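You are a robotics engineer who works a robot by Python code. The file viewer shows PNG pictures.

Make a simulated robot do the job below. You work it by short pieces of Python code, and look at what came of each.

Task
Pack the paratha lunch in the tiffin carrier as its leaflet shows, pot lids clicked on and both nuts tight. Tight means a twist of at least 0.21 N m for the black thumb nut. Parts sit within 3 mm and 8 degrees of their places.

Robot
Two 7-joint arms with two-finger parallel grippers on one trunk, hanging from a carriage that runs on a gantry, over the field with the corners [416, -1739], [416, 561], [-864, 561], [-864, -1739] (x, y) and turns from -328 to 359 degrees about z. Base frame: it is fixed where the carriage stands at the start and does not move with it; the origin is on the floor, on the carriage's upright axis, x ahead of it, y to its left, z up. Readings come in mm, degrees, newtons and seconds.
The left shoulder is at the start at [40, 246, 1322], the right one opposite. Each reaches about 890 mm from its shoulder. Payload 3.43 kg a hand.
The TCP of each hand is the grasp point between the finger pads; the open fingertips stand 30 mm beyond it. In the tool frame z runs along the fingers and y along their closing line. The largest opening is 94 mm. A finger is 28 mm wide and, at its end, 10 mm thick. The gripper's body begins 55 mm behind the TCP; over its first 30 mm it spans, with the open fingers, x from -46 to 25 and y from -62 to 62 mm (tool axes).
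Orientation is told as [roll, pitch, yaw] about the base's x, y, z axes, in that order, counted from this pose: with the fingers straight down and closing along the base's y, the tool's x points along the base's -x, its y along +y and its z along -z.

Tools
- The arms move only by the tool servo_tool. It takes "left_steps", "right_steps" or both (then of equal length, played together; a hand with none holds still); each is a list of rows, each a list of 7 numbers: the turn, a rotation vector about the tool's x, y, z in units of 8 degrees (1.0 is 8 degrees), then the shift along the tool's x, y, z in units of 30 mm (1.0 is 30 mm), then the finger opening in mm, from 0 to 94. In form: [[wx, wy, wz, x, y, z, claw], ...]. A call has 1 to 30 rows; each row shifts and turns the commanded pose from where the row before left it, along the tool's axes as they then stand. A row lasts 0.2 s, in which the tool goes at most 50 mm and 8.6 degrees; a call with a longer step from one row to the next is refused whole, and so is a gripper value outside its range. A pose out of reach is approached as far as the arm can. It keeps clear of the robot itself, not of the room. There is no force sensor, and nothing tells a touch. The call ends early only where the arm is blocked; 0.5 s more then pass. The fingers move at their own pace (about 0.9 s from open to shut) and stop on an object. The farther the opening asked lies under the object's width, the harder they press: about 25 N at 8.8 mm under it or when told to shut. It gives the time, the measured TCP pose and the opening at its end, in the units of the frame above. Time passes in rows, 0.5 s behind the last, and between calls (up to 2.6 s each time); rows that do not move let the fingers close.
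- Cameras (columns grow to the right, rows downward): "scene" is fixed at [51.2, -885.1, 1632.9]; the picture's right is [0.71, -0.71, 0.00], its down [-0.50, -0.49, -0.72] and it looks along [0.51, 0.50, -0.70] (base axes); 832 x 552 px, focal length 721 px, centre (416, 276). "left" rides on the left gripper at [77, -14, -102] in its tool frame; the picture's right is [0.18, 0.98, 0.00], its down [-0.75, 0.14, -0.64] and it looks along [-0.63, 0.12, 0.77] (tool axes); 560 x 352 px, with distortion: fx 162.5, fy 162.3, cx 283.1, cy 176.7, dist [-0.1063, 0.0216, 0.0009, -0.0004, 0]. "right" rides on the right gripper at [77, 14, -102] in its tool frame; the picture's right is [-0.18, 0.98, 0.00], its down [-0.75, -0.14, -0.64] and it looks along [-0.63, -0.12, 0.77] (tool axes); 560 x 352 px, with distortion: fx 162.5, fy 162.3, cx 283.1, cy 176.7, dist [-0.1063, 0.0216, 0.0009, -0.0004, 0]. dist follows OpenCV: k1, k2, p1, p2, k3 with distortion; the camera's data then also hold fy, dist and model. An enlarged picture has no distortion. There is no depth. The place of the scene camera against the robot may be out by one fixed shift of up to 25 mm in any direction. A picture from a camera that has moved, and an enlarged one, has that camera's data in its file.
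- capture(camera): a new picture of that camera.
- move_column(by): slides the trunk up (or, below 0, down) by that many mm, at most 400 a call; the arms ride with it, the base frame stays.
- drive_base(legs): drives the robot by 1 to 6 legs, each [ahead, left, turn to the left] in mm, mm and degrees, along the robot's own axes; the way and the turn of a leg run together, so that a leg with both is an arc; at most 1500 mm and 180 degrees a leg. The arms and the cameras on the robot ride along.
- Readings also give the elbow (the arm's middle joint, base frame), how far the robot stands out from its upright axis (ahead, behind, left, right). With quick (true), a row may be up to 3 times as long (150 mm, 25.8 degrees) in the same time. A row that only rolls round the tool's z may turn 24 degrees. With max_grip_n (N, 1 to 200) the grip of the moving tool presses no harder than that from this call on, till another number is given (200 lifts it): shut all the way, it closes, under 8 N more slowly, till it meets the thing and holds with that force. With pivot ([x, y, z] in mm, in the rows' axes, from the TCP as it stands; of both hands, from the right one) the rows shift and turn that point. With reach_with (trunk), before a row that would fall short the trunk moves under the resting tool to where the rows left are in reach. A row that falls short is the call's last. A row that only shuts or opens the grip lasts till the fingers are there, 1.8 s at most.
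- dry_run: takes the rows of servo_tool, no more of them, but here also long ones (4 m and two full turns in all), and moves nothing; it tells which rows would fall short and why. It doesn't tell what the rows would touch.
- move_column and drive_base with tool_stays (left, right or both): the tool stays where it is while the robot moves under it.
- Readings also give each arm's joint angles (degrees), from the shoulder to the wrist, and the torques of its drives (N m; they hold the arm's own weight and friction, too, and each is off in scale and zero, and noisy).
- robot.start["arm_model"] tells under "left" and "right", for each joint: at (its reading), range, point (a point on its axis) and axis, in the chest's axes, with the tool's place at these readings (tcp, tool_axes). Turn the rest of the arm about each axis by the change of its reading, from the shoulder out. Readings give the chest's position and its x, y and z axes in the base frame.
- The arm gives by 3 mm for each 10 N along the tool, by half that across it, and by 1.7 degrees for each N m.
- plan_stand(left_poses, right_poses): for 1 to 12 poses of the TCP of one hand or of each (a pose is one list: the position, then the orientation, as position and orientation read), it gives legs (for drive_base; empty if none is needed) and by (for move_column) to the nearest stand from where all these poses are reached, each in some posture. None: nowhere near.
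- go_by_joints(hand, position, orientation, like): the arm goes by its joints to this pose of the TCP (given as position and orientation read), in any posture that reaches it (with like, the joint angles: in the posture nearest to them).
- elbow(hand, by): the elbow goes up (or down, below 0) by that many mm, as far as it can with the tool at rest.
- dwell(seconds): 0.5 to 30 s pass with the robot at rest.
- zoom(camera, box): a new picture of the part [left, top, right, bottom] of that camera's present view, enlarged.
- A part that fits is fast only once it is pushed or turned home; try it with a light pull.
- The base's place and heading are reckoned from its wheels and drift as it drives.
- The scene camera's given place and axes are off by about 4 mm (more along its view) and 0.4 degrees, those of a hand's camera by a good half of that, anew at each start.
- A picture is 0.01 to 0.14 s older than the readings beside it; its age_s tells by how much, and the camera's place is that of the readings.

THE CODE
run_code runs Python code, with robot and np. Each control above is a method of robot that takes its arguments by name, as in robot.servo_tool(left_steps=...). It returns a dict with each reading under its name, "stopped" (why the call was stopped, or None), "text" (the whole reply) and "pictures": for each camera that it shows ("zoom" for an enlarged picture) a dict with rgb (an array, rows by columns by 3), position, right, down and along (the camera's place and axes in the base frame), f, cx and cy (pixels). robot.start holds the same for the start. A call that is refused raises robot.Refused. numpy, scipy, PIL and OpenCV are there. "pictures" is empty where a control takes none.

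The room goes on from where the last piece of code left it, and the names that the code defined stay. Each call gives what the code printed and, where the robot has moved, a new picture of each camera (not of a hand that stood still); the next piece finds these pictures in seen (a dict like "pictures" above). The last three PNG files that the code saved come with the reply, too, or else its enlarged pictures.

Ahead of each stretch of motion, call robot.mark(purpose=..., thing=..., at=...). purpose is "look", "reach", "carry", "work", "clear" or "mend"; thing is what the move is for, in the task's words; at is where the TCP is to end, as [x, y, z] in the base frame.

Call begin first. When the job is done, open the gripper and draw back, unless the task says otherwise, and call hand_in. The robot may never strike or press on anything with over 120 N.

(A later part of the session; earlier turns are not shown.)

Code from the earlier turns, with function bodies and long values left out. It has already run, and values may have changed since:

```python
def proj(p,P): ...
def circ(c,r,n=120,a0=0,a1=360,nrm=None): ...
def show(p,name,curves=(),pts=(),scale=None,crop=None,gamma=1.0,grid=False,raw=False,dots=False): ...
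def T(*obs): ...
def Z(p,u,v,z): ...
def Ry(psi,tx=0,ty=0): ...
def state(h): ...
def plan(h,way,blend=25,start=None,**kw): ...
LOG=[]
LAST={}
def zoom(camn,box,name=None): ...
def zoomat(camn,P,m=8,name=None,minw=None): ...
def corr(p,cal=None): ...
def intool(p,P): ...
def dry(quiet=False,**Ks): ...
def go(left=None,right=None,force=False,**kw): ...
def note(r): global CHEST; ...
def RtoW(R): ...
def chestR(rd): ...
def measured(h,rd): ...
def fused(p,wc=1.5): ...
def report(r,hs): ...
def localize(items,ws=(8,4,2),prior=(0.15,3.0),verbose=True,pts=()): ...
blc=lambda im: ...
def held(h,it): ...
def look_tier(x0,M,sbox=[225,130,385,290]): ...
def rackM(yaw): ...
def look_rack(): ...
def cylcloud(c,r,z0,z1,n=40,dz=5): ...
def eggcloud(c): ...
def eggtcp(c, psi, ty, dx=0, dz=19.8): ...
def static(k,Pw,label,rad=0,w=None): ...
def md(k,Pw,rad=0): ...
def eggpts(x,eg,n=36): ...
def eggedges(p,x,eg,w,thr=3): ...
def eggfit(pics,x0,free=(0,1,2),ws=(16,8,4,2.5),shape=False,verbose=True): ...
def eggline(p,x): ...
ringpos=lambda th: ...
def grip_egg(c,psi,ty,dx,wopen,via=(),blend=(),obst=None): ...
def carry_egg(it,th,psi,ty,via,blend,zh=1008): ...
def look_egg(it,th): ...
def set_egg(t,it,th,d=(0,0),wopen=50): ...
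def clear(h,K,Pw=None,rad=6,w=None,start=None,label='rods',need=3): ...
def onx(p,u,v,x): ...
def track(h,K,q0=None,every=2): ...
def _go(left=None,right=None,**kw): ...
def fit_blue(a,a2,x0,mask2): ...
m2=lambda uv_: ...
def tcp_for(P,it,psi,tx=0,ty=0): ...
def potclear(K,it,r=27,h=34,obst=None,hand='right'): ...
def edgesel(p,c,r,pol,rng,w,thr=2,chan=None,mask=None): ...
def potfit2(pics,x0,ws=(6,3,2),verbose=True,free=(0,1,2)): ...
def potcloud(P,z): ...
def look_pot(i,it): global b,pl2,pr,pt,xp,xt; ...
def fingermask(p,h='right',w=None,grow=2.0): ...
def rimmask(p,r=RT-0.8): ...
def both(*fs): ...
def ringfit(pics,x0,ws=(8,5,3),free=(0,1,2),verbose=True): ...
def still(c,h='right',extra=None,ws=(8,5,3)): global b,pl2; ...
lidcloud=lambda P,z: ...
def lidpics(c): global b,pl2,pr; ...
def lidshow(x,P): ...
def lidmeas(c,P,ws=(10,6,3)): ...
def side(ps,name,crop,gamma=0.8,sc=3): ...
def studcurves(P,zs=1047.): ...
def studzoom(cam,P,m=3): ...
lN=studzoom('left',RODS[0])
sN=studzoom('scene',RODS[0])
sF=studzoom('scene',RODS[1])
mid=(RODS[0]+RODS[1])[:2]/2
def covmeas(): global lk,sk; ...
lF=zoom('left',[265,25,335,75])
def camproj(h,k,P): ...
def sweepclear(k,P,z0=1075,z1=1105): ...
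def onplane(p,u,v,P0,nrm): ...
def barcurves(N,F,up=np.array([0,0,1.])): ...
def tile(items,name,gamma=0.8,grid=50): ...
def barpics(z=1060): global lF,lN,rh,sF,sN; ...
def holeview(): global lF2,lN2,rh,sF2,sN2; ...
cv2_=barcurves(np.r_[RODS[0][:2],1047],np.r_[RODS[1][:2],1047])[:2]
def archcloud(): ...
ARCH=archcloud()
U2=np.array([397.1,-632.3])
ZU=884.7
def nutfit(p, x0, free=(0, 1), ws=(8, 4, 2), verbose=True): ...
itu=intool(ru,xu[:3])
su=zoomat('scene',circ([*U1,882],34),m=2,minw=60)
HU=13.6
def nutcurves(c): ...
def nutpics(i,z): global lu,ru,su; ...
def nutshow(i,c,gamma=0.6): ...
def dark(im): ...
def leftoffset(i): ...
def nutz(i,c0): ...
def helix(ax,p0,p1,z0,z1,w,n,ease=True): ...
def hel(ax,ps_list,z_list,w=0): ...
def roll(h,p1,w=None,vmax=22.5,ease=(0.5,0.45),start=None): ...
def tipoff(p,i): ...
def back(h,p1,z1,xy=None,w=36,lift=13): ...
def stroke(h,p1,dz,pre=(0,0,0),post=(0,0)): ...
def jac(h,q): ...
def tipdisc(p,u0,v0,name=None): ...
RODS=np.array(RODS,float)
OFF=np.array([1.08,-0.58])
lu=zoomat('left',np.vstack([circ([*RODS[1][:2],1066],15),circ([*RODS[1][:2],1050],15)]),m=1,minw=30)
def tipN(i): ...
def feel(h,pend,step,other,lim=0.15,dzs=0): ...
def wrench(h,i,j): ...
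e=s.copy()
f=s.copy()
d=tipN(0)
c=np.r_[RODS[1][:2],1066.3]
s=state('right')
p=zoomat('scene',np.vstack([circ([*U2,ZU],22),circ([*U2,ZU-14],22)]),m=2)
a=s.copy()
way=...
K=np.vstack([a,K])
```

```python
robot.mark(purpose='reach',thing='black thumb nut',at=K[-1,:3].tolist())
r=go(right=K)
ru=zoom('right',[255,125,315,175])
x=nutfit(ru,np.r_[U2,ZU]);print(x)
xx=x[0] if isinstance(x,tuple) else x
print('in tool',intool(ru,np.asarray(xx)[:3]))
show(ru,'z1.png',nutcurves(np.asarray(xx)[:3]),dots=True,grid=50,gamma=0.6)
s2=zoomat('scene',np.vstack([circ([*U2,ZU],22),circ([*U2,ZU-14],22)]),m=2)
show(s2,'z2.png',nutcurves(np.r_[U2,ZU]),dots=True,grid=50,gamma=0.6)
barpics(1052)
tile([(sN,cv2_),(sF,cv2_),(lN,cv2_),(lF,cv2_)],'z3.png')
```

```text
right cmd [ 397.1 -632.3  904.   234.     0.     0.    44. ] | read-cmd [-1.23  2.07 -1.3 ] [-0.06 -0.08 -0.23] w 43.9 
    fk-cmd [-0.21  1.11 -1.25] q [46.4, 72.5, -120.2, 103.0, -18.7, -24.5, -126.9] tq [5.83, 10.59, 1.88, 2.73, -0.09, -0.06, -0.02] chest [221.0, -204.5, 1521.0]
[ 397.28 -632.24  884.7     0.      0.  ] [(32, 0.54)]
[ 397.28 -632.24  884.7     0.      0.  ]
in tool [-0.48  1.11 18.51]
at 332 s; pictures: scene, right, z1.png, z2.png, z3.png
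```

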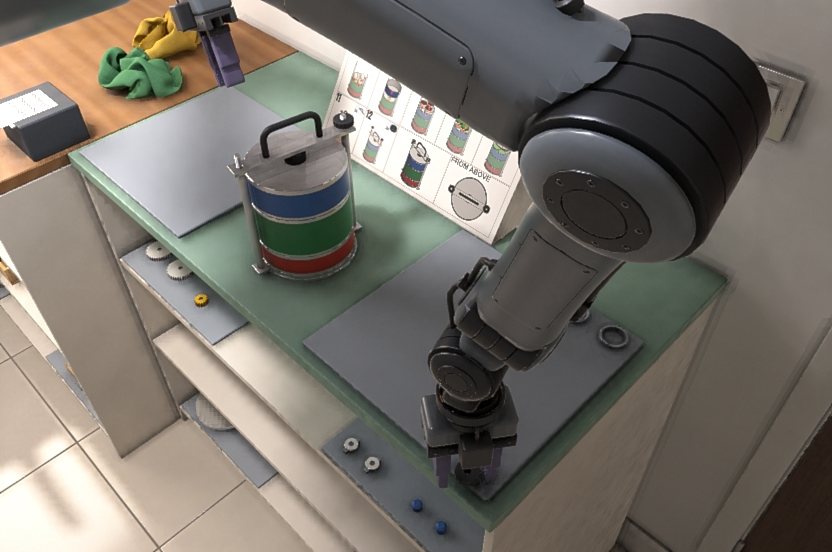

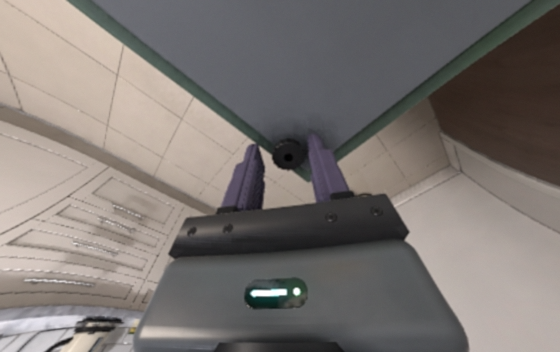

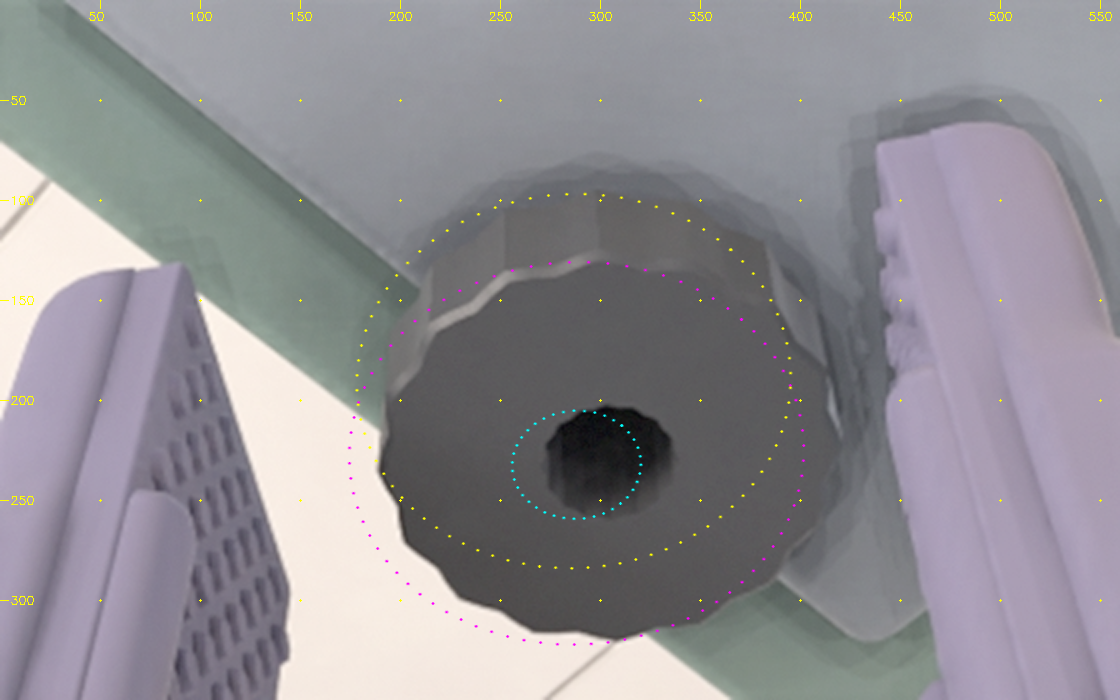

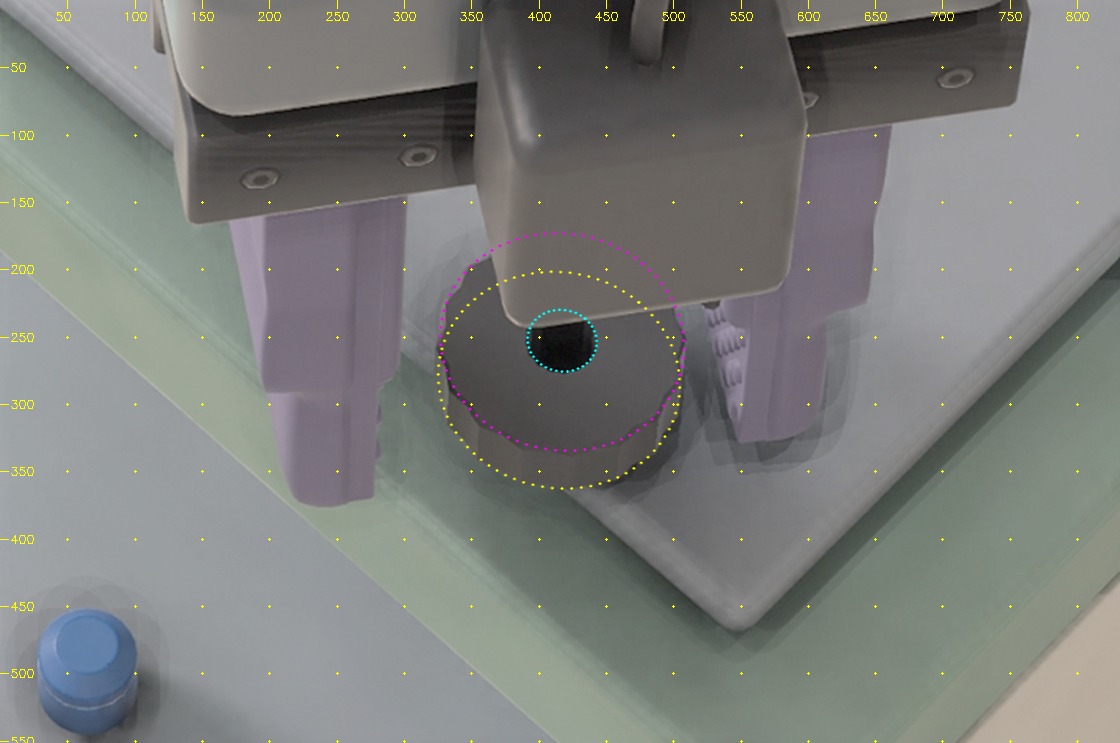

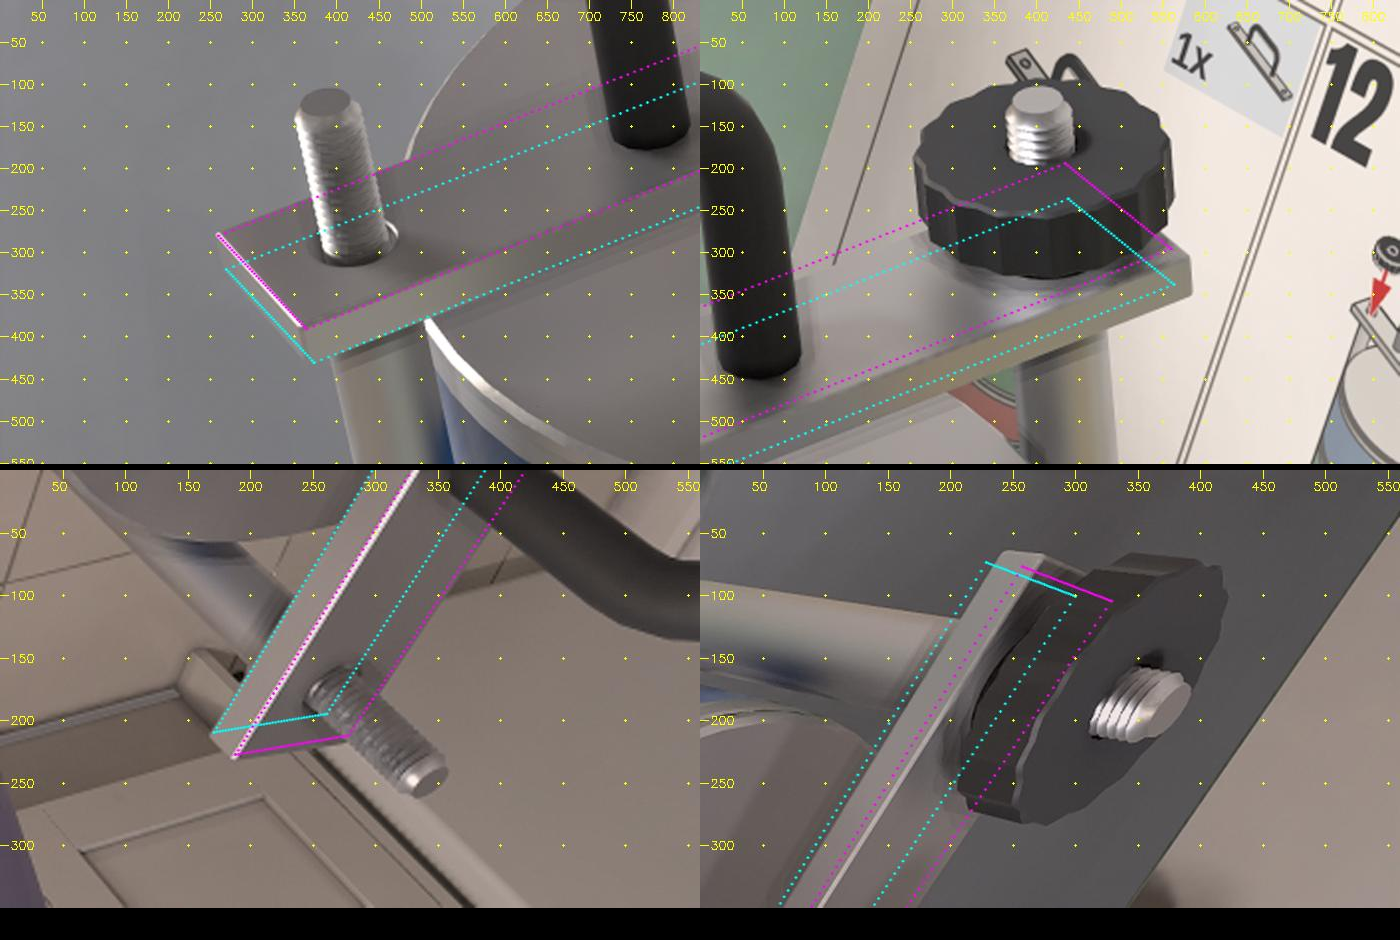

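```python
P0=Z(ru,305,230,ZU);x=nutfit(ru,P0,ws=(6,4,2));it=intool(ru,x[:3]);print(P0,x,it)
show(ru,'z1.png',nutcurves(x[:3]),dots=True,grid=50,gamma=0.6)
print(Ry(234)@np.r_[it[:2]-[0.3,0.4],0])
```

```text
[ 398.86 -633.65  884.7     0.      0.  ] [(113, 0.53)]
[ 399.08 -633.63  884.7 ] [ 398.86 -633.65  884.7     0.      0.  ] [-0.68  3.21 18.51]
[ 1.7  -2.45  0.  ]
at 332 s; pictures: z1.png
```

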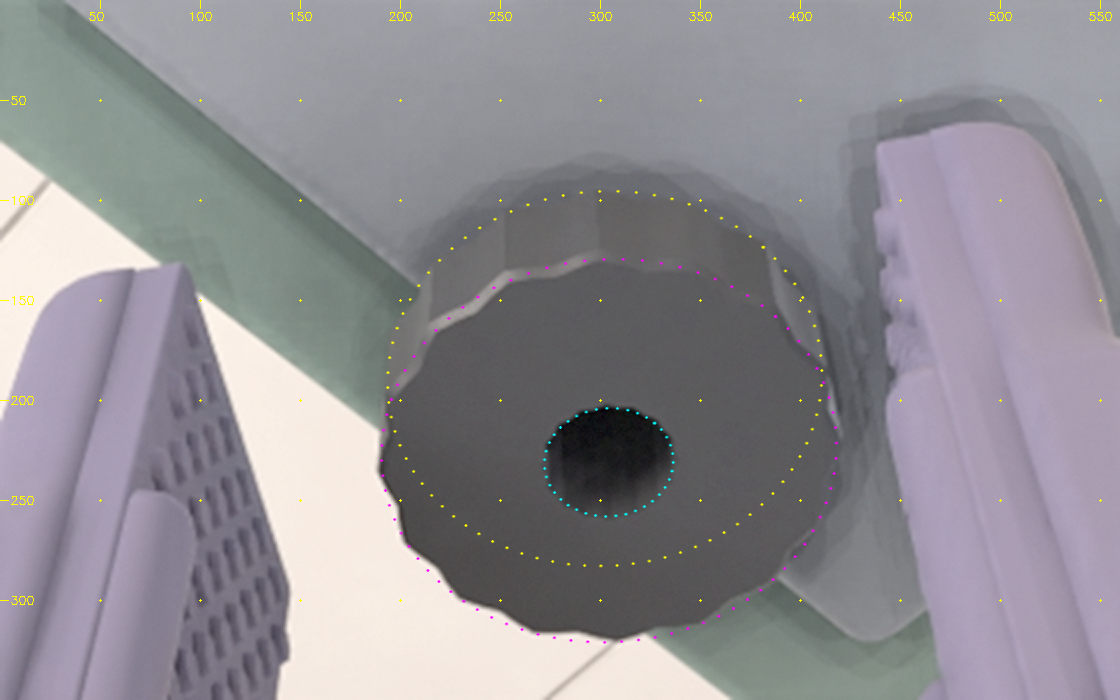

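```python
s=state('right');d=Ry(234)@np.array([-1.4,2.9,1.3]);a=s.copy();a[:3]+=0.6*d;a[6]=40;b=s.copy();b[:3]+=d;b[6]=38;c_=b.copy();c_[6]=0
K=np.array([a,b,c_])
robot.mark(purpose='reach',thing='black thumb nut',at=K[-1,:3].tolist())
r=go(right=K)
ru=zoom('right',[255,125,315,175])
P0=Z(ru,285,235,ZU);x=nutfit(ru,P0,ws=(12,8,4,2));itu2=intool(ru,x[:3]);print(x,itu2)
show(ru,'z1.png',nutcurves(x[:3]),dots=True,grid=50,gamma=0.6)
```

```text
right cmd [ 398.62 -635.14  902.7   234.      0.      0.      0.  ] | read-cmd [-1.86  1.1  -0.1 ] [-0.06 -0.08 -0.23] w 28.7 
    fk-cmd [-1.49 -0.37 -0.99] q [46.4, 72.6, -120.2, 102.4, -18.7, -23.9, -127.1] tq [5.4, 9.69, 1.83, 2.1, -0.04, 0.04, 0.03] chest [220.9, -204.5, 1521.0]
[ 399.06 -634.18  884.7     0.      0.  ] [(115, 0.51)]
[ 399.06 -634.18  884.7     0.      0.  ] [ 1.4   0.48 17.49]
at 334 s; pictures: scene, right, z1.png
```

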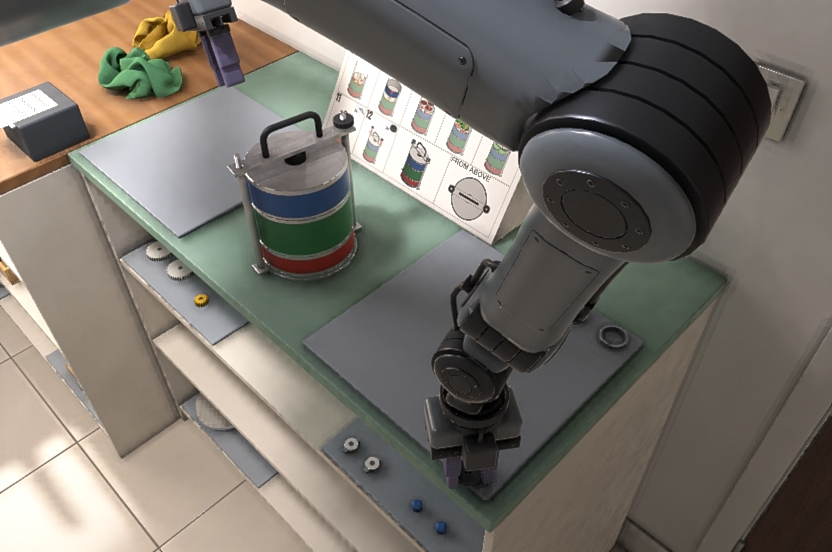

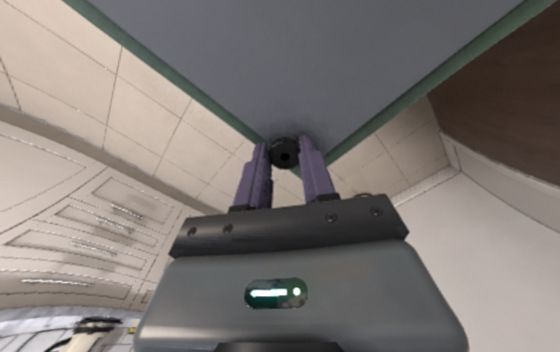

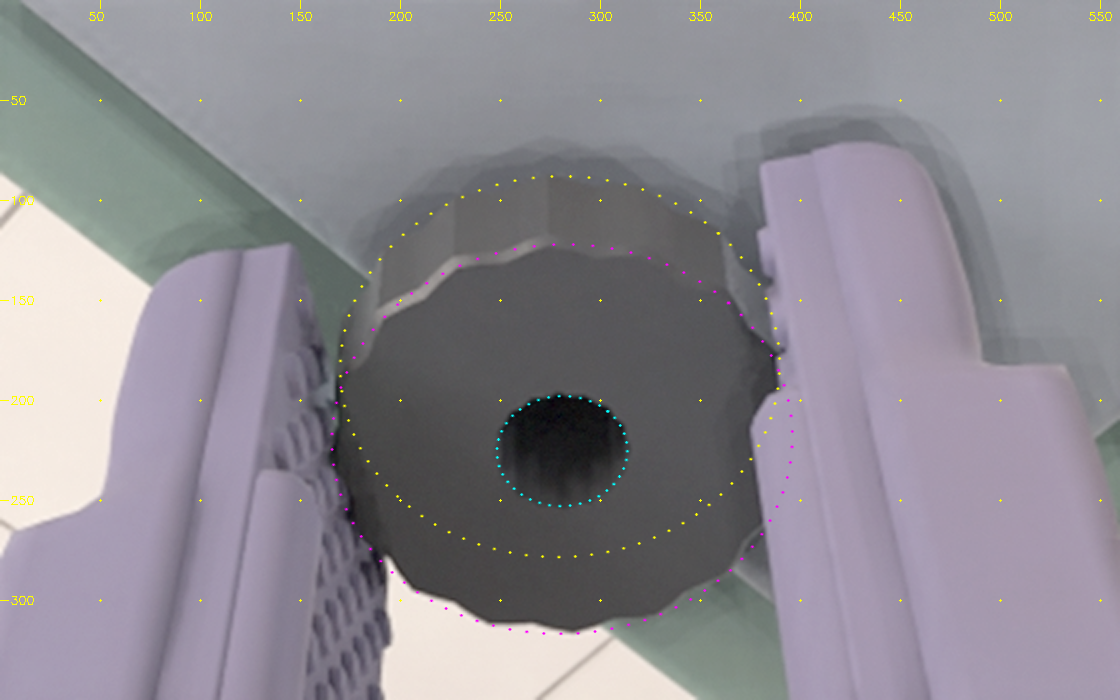

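```python
d=tipN(0);print(d);RODS[0,:2]+=d-[0.1,-0.15];print(RODS)
ARCH2=ARCH.copy();tt=(ARCH[:,0]-RODS[0,0])/161.5;ARCH2[:,1]+=-0.25-2.9*tt
s=state('right')
tg=tcp_for(np.r_[RODS[0,:2]+[0.8,-0.3],1072.8+HU+3.5],itu2,234);print(tg)
way=[(s[0],s[1],935,234,0),(430,-590,990,234,0),(515,-400,1070,234,0),(462,-225,1128,234,0),(tg[0],tg[1],1126,234,0),(*tg,234,0)]
K=plan('right',way,blend=[15,40,80,30,14]);print(len(K))
track('right',K,every=2)
print(dry(right=K))
clear('right',K,ARCH2,5,w=29,label='arch',need=2)
clear('right',K,np.vstack([circ([*mid[:2],1045],r_,40) for r_ in (30,55,72)]),3,w=29,label='cover',need=2)
for lo,hi in ((42,380),(40,385),(45,378)):
    K2=np.vstack([K[::2],K[-1:],[np.r_[tg[:2],1085,p_,0,0,0] for p_ in list(np.linspace(260,hi,4))+list(np.linspace(hi,lo,9)[1:])]])
    print(lo,hi,len(K2),dry(right=K2,quiet=True))
track('right',K2[-12:],every=1,q0=[88,5,-115,118,-68,-14,-40])
```

```text
[-0.1 -1. ]
[[ 443.38 -172.52 1072.8 ]
 [ 604.91 -199.15 1072.8 ]]
[ 442.97 -173.67 1107.39]
16
[399, -635, 917, 234] [21, 77, -88, 105, -26, -26, -133] 0 39
[419, -605, 971, 234] [19, 80, -77, 115, -37, -30, -126] 0 29
[453, -539, 1011, 234] [33, 74, -82, 122, -54, -35, -108] 0 22
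[485, -467, 1042, 234] [61, 60, -104, 125, -64, -34, -85] 0 19
[502, -389, 1072, 234] [78, 41, -117, 126, -66, -28, -63] 0 18
[488, -310, 1100, 234] [87, 22, -121, 128, -65, -22, -42] 0 16
[464, -233, 1124, 234] [93, 4, -120, 126, -64, -15, -26] 0 18
[443, -175, 1120, 234] [90, -7, -117, 119, -65, -13, -21] 0 16
[443, -174, 1107, 234] [88, -7, -118, 118, -66, -14, -22] 0 16
every row is in reach
True
clearance to arch [('tip', (6.5, 15)), ('finger', (15.1, 15)), ('slide', (67.4, 15))]
clearance to cover [('tip', (29.4, 15)), ('finger', (56.4, 15)), ('body', (109.5, 10))]
42 380 21 True
40 385 21 True
45 378 21 True
[443, -174, 1085, 260] [83, -6, -119, 115, -66, -17, -51] 0 17
[443, -174, 1085, 299] [84, -6, -119, 115, -66, -17, -91] 0 17
[443, -174, 1085, 339] [84, -6, -120, 115, -66, -17, -130] 0 17
[443, -174, 1085, 378] [88, -9, -123, 115, -61, -15, -167] 0 5
[443, -174, 1085, 336] [84, -6, -120, 115, -66, -17, -127] 0 17
[443, -174, 1085, 295] [83, -6, -119, 115, -66, -17, -86] 0 17
[443, -174, 1085, 253] [83, -6, -119, 115, -66, -17, -44] 0 17
[443, -174, 1085, 212] [83, -6, -119, 115, -66, -17, -3] 0 17
[443, -174, 1085, 170] [83, -6, -119, 115, -66, -17, 39] 0 17
[443, -174, 1085, 128] [83, -6, -119, 115, -66, -17, 80] 0 17
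[443, -174, 1085, 87] [83, -6, -119, 115, -67, -18, 122] 0 17
[443, -174, 1085, 45] [81, -4, -117, 114, -70, -19, 162] 0 10
[443, -174, 1085, 45] [81, -4, -117, 114, -70, -19, 162] 0 10
at 334 s; pictures: scene, 1124_zoom.png
```

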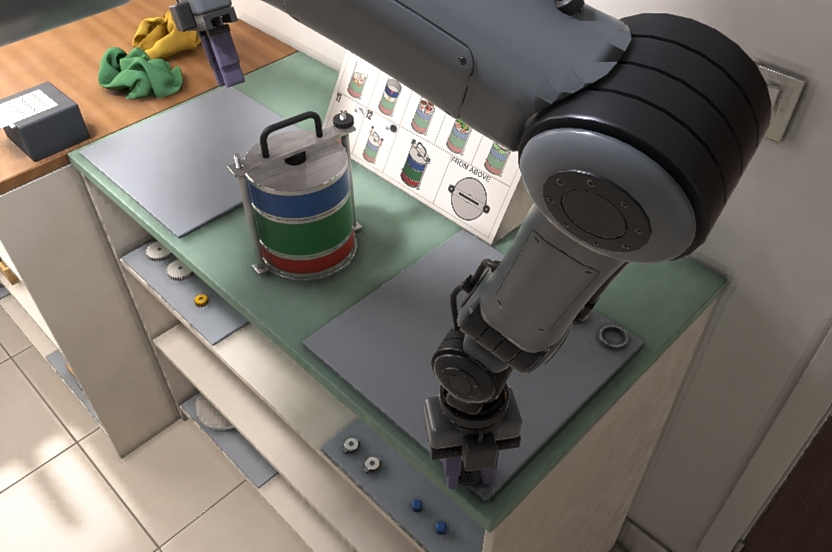

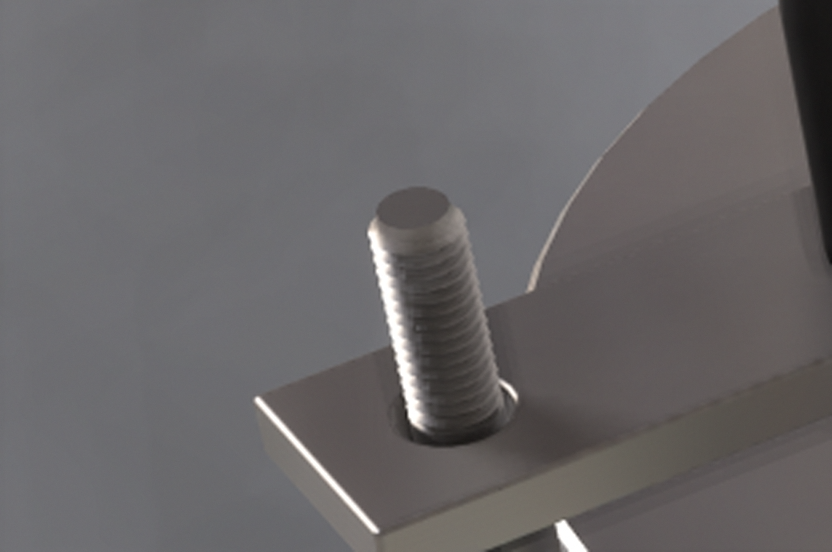

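```python
RODS[0,:2]=[443.75,-171.8]
tg=tcp_for(np.r_[RODS[0,:2]+[0.6,-0.2],1072.8+HU+3.0],itu2,234);print(tg)
s=state('right')
way=[(s[0],s[1],935,234,0),(430,-590,990,234,0),(515,-400,1070,234,0),(460,-225,1128,234,0),(tg[0],tg[1],1126,234,0),(*tg,234,0)]
K=plan('right',way,blend=[15,40,80,30,14])
clear('right',K,ARCH2,5,w=29,label='arch',need=2)
robot.mark(purpose='carry',thing='black thumb nut',at=K[-1,:3].tolist())
r=go(right=K)
nutpics(0,1088)
c=held('right',itu2);print(c)
nutshow(0,c)
```

```text
[ 443.14 -172.85 1106.89]
clearance to arch [('tip', (6.5, 15)), ('finger', (14.6, 15)), ('body', (66.9, 15))]
right cmd [ 443.14 -172.85 1106.89  234.      0.      0.      0.  ] | read-cmd [-0.73 -0.91  2.51] [ 0.22 -0.04 -0.33] w 28.7 
    fk-cmd [-1.02 -2.28  0.73] q [87.1, -6.0, -117.5, 117.6, -66.6, -15.0, -22.8] tq [13.8, -0.16, 6.69, 1.68, -0.06, 0.05, -0.08] chest [219.2, -204.5, 1521.1]
[ 444.35 -172.   1089.4 ]
at 337 s; pictures: scene, right, z1.png, z2.png, z3.png
```

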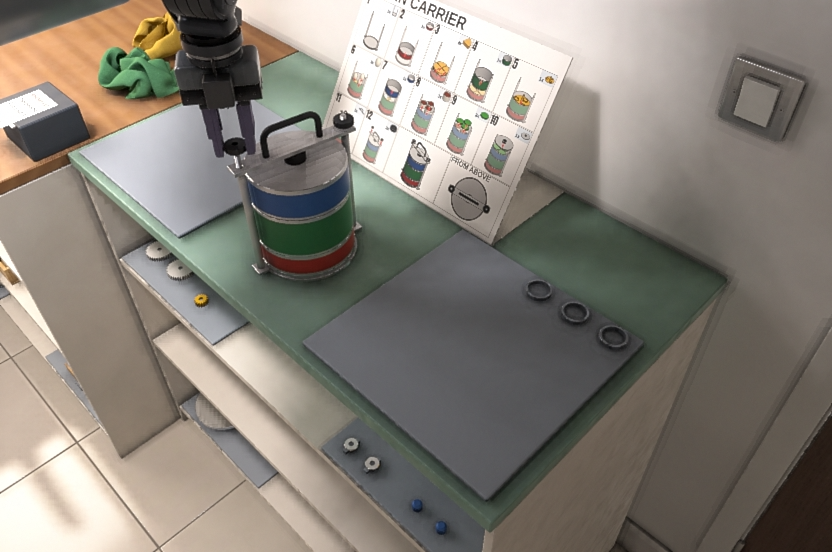

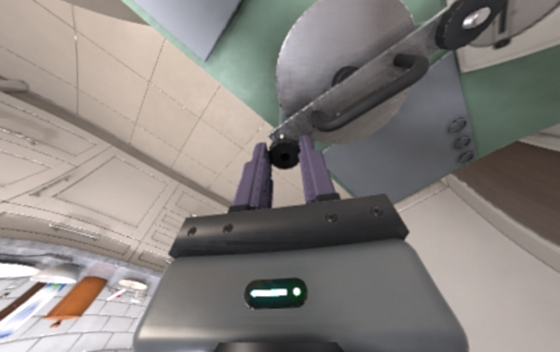

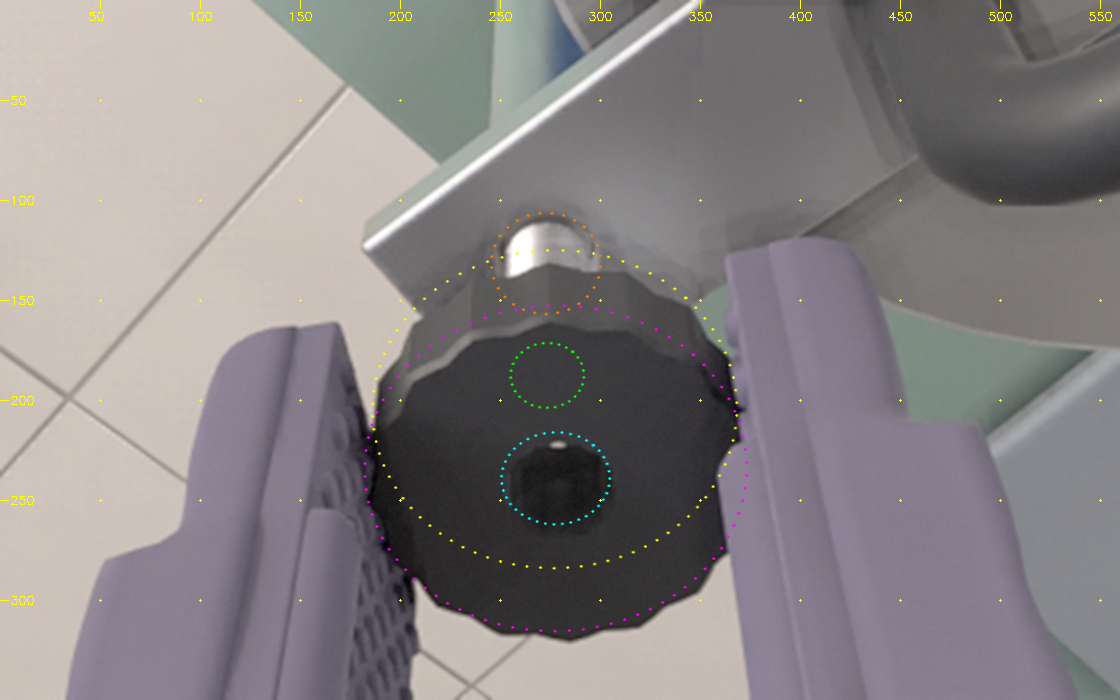

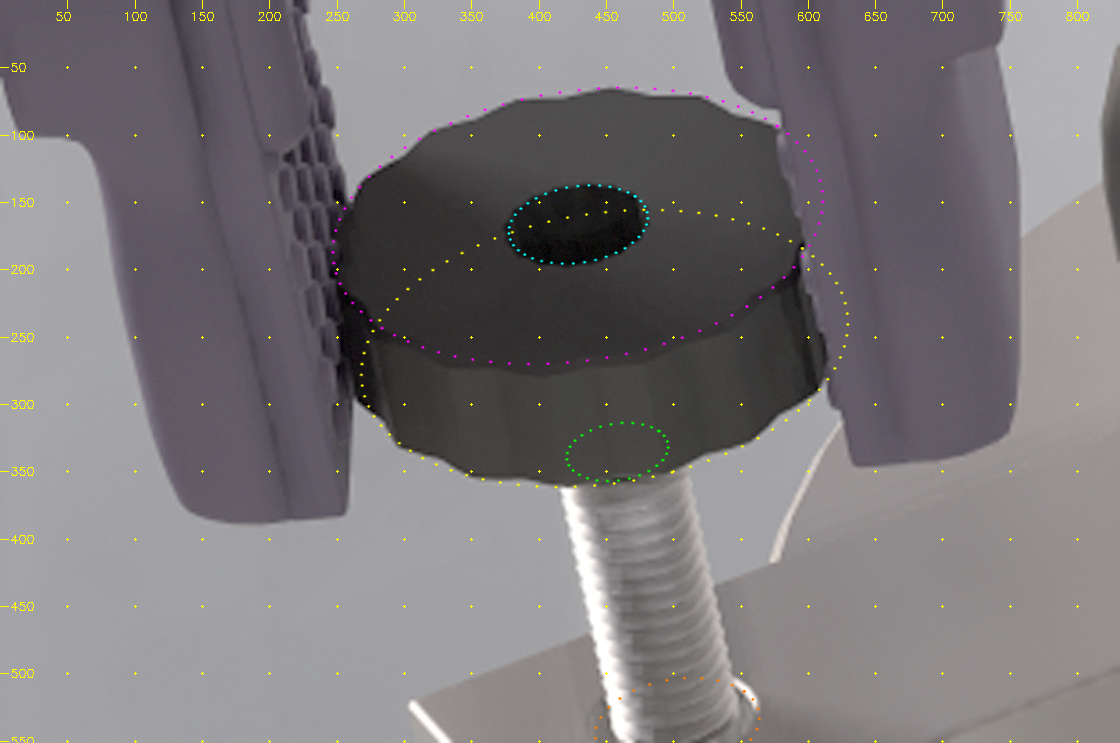

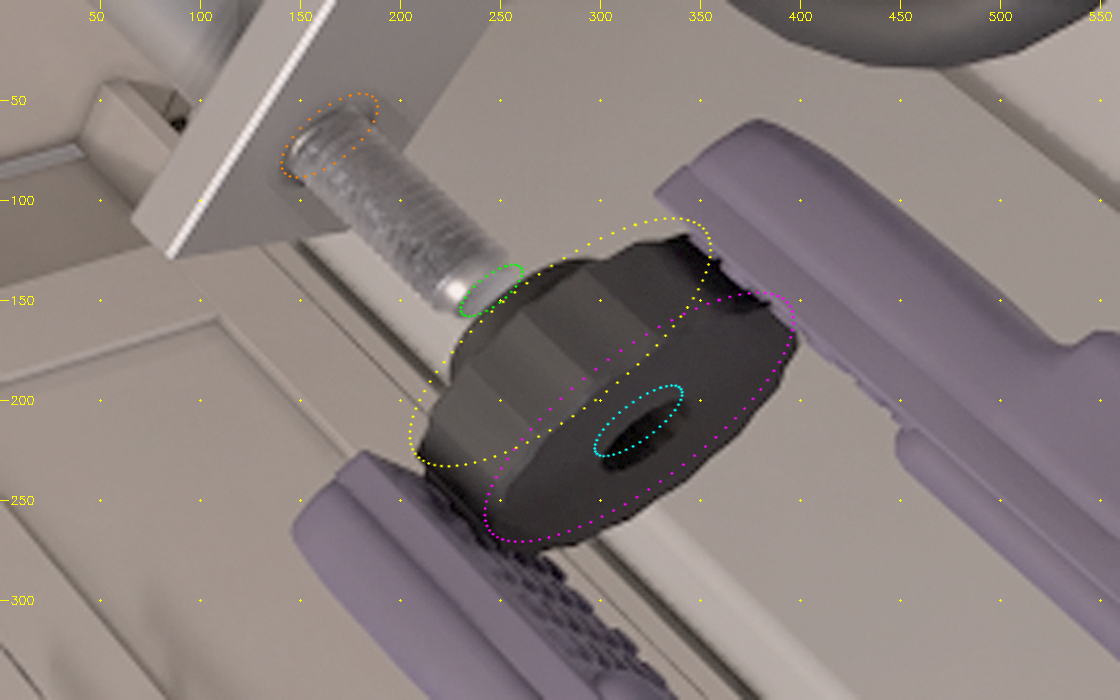

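```python
show(lu,'z1.png',[circ(RODS[0],3.1,30)],dots=True,grid=25,gamma=0.5,crop=(190,90,400,280))
xs=nutfit(su,c,ws=(6,4,2));us=proj(corr(su),xs[:3])[0]
xl=nutfit(lu,Z(lu,322,218,c[2]),ws=(5,3,2));ul=proj(corr(lu),xl[:3])[0]
ut=proj(corr(lu),RODS[0])[0];print(us,ul,ut)
for off in ((0,0),(1.5,-1),(3,-1)):
    P,res=T((su,*us),(lu,*(ul+off)));print(off,P-RODS[0],res)
xr=nutfit(ru,Z(ru,279,243,c[2]),ws=(6,4,2));print(intool(ru,xr[:3]),xr[:3]-RODS[0])
# the stud's foot in the hand's picture
print('stud foot',Z(ru,273,130,1052)-RODS[0])
```

```text
[ 444.14 -171.92 1089.4     0.      0.  ] [(104, 0.83)]
[ 441.46 -174.49 1089.4     0.      0.  ] [(120, 0.21)]
[426.51 166.79] [322.31 217.62] [245.25 144.86]
(0, 0) [-0.38 -0.98 17.42] [0.28, 0.28]
(1.5, -1) [-0.32 -1.14 17.45] [0.15, 0.15]
(3, -1) [-0.36 -1.34 17.56] [0.09, 0.09]
[ 443.87 -173.1  1089.4     0.      0.  ] [(108, 0.74)]
[ 1.17  0.5  18.28] [ 0.12 -1.3  16.6 ]
stud foot [  0.3    0.17 -20.8 ]
at 337 s; pictures: z1.png
```

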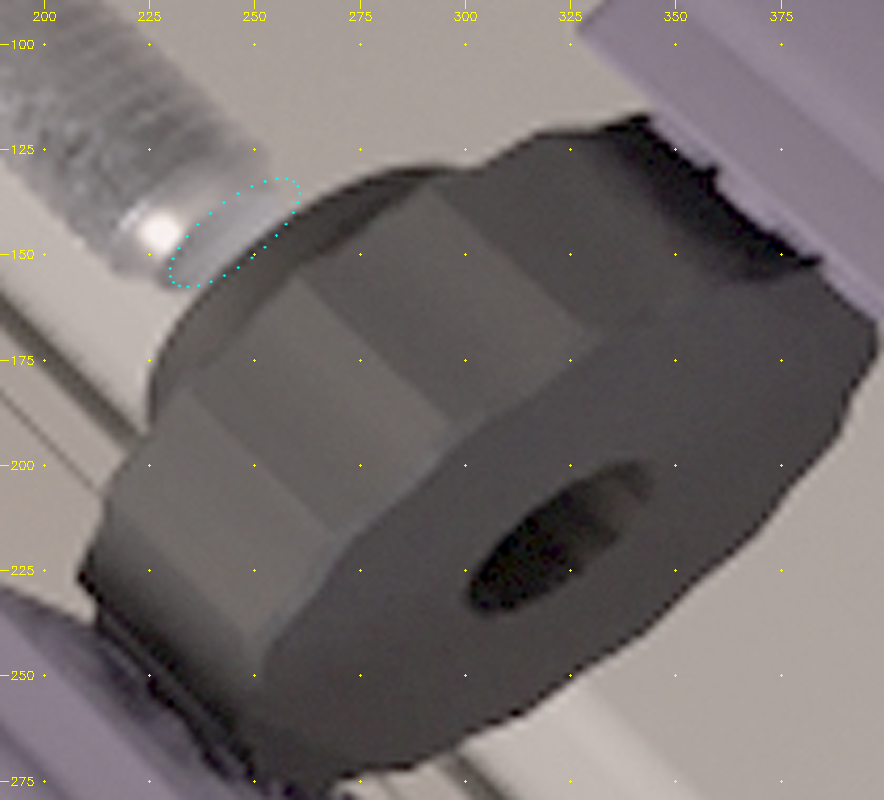

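```python
s=state('right');d=np.array([0.25,1.05,0])
K=np.array([s]*5);K[0,:3]+=d*0.7+[0,0,-0.8];K[1,:3]+=d+[0,0,-2.4];K[2,:3]+=d+[0,0,-4.4];K[3,:3]+=d+[0,0,-6.4];K[4,:3]+=d+[0,0,-8.2]
robot.mark(purpose='carry',thing='black thumb nut',at=K[-1,:3].tolist())
r=go(right=K)
nutpics(0,1080)
c=np.r_[RODS[0,:2],1072.8+17.45-8.2];print(c)
nutshow(0,c)
```

```text
right cmd [ 443.39 -171.8  1098.69  234.      0.      0.      0.  ] | read-cmd [-0.28  0.24  0.71] [ 0.22 -0.04 -0.13] w 28.7 
    fk-cmd [-0.72 -1.22 -0.08] q [86.1, -6.5, -118.4, 116.1, -66.0, -15.6, -23.7] tq [13.41, -0.29, 7.14, 1.22, 0.21, -0.06, 0.07] chest [219.1, -204.6, 1521.0]
[ 443.75 -171.8  1082.05]
at 339 s; pictures: scene, right, z1.png, z2.png, z3.png
```

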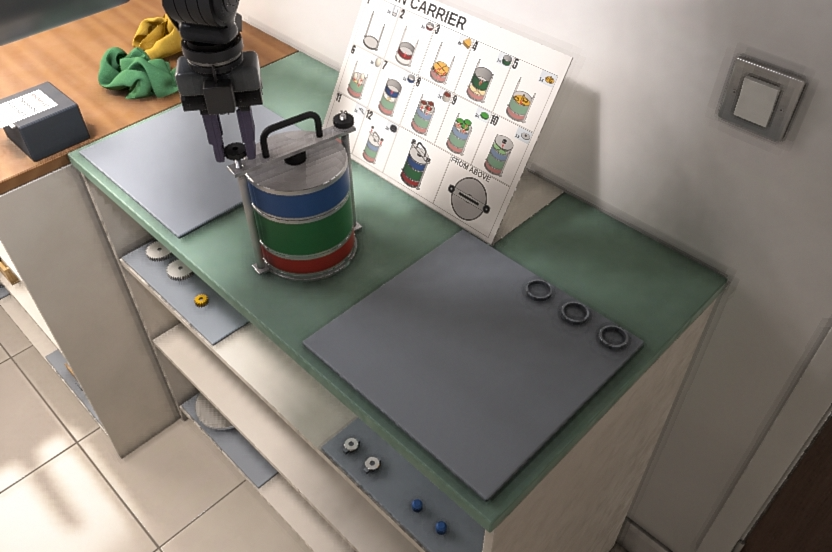

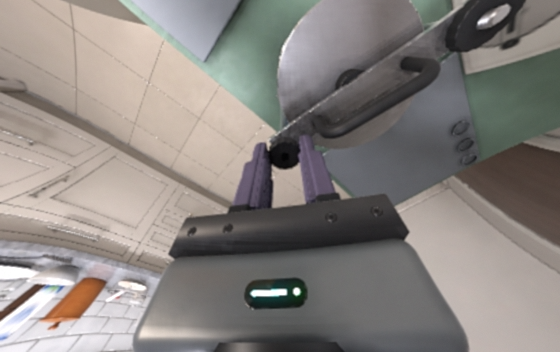

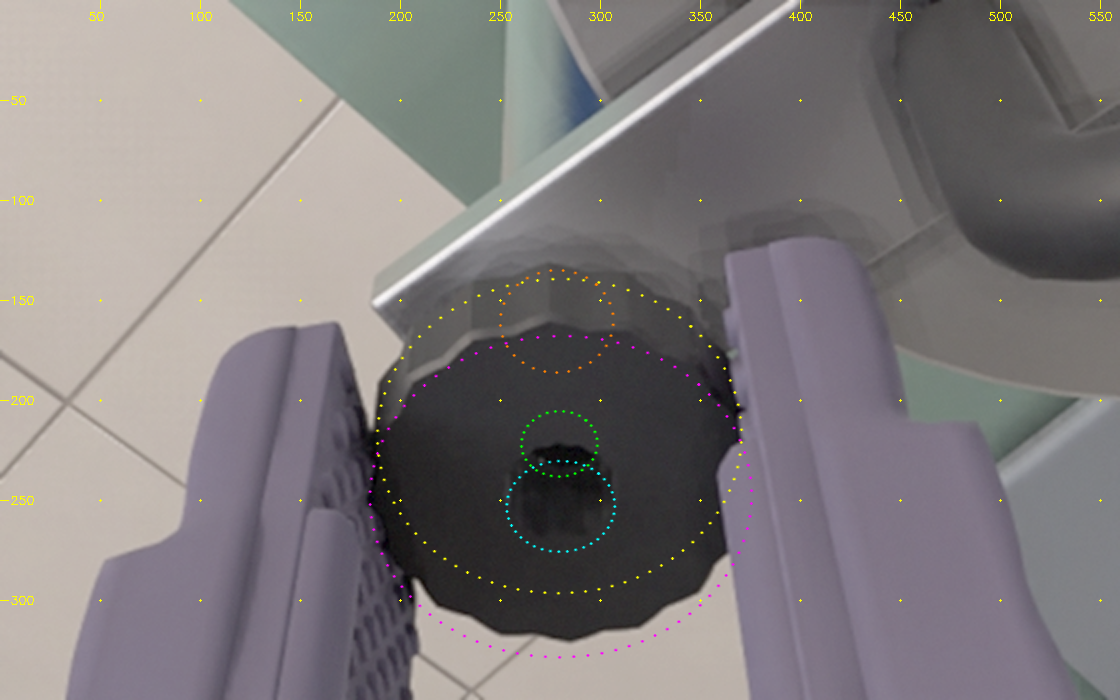

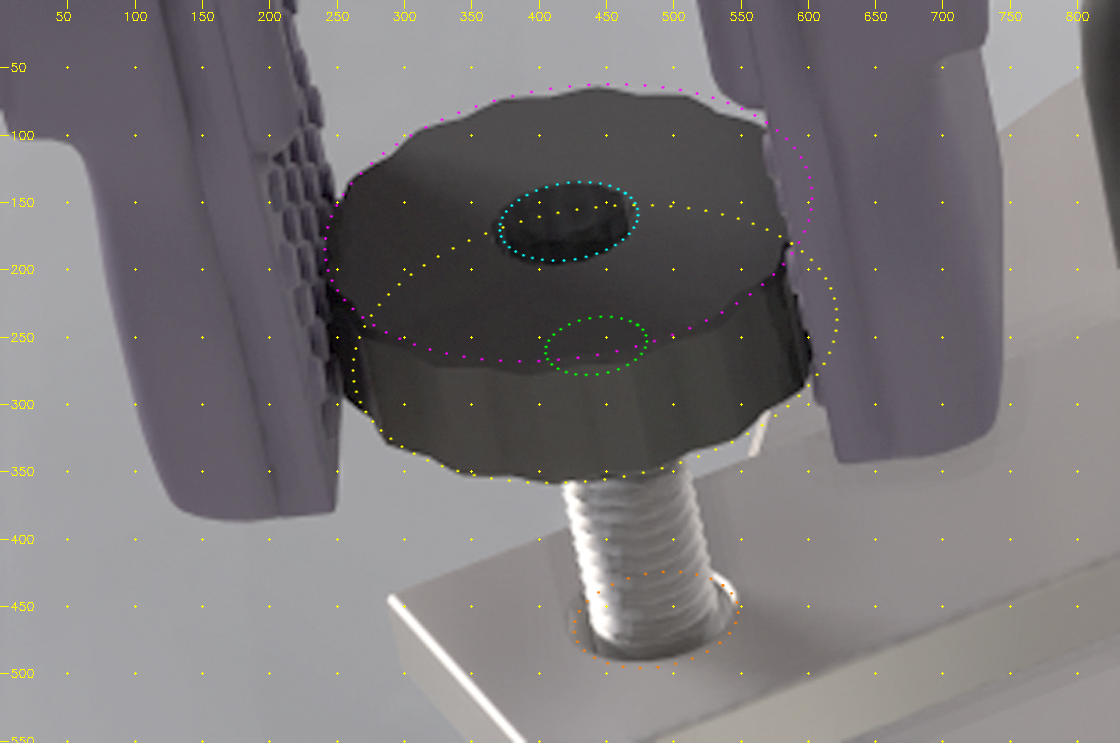

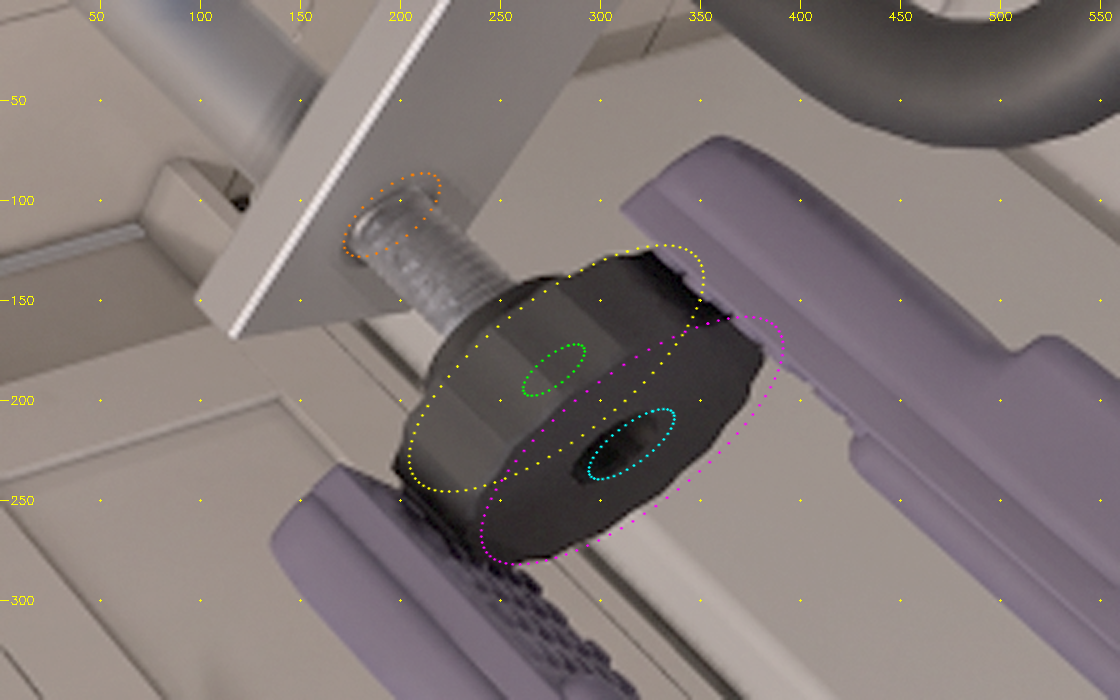

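```python
AXN=np.array([443.6,-171.65]);s=state('right')
a=s.copy();a[3]+=5;a[2]-=2.2
b=a.copy();b[3]+=8;b[2]-=2.6;b[:2]=AXN
M=roll('right',364,0,start=b,ease=(0.75,0.75))
c1=M[-1].copy();c1[3]=372;c1[2]=1091.3
c2=c1.copy();c2[2]=1088.6
c3=c1.copy();c3[2]=1086.6
d1=c3.copy();d1[3]-=6;d1[2]-=0.3
d2=d1.copy();d2[3]-=8.3;d2[2]-=0.4
M2=roll('right',48,0,start=d2,ease=(0.75,0.7));e=M2[-1].copy();e[3]=42;e[2]-=0.2
K=np.vstack([a,b,M,c1,c2,c3,d1,d2,M2,e]);print(len(K));print(K[:,[2,3]].T)
clear('right',K,ARCH2,5,w=29,label='arch',need=1)
print(dry(right=K))
```

```text
29
[[1096.49 1093.89 1093.89 1093.89 1093.89 1093.89 1093.89 1093.89 1091.3  1088.6  1086.6  1086.3  1085.9  1085.9  1085.9  1085.9  1085.9  1085.9  1085.9
  1085.9  1085.9  1085.9  1085.9  1085.9  1085.9  1085.9  1085.9  1085.9  1085.7 ]
 [ 239.    247.    262.95  284.23  305.5   326.77  348.05  364.    372.    372.    372.    366.    357.7   341.63  320.19  298.76  277.33  255.9   234.46
   213.03  191.6   170.17  148.73  127.3   105.87   84.44   63.     48.     42.  ]]
clearance to arch [('finger', (2.1, 27)), ('tip', (6.2, 27)), ('body', (45.9, 16))]
every row is in reach
True
at 339 s; pictures: scene
```

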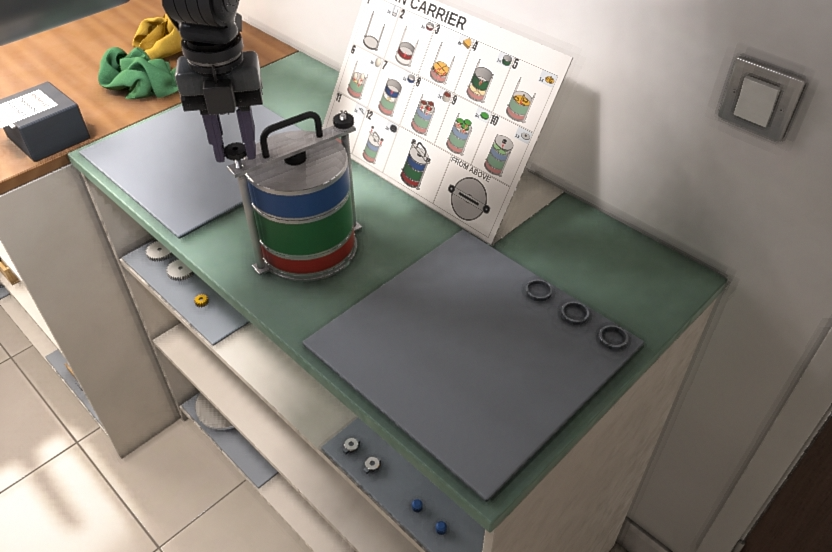

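```python
robot.mark(purpose='work',thing='black thumb nut',at=K[-1,:3].tolist())
r=go(right=K)
nutpics(0,1070)
c=np.r_[RODS[0,:2],1070.2];print(c)
nutshow(0,c)
```

```text
right cmd [ 443.6  -171.65 1085.7    42.      0.      0.      0.  ] | read-cmd [-0.89  0.79  2.8 ] [-0.14  0.01 -0.33] w 28.7 
    fk-cmd [1.26 1.02 1.78] q [77.6, -3.3, -113.3, 113.4, -74.0, -20.2, 164.5] tq [11.87, -1.36, 5.65, 1.07, 0.13, -0.19, 0.02] chest [221.2, -203.8, 1520.0]
[ 443.75 -171.8  1070.2 ]
at 345 s; pictures: scene, right, z1.png, z2.png, z3.png
```

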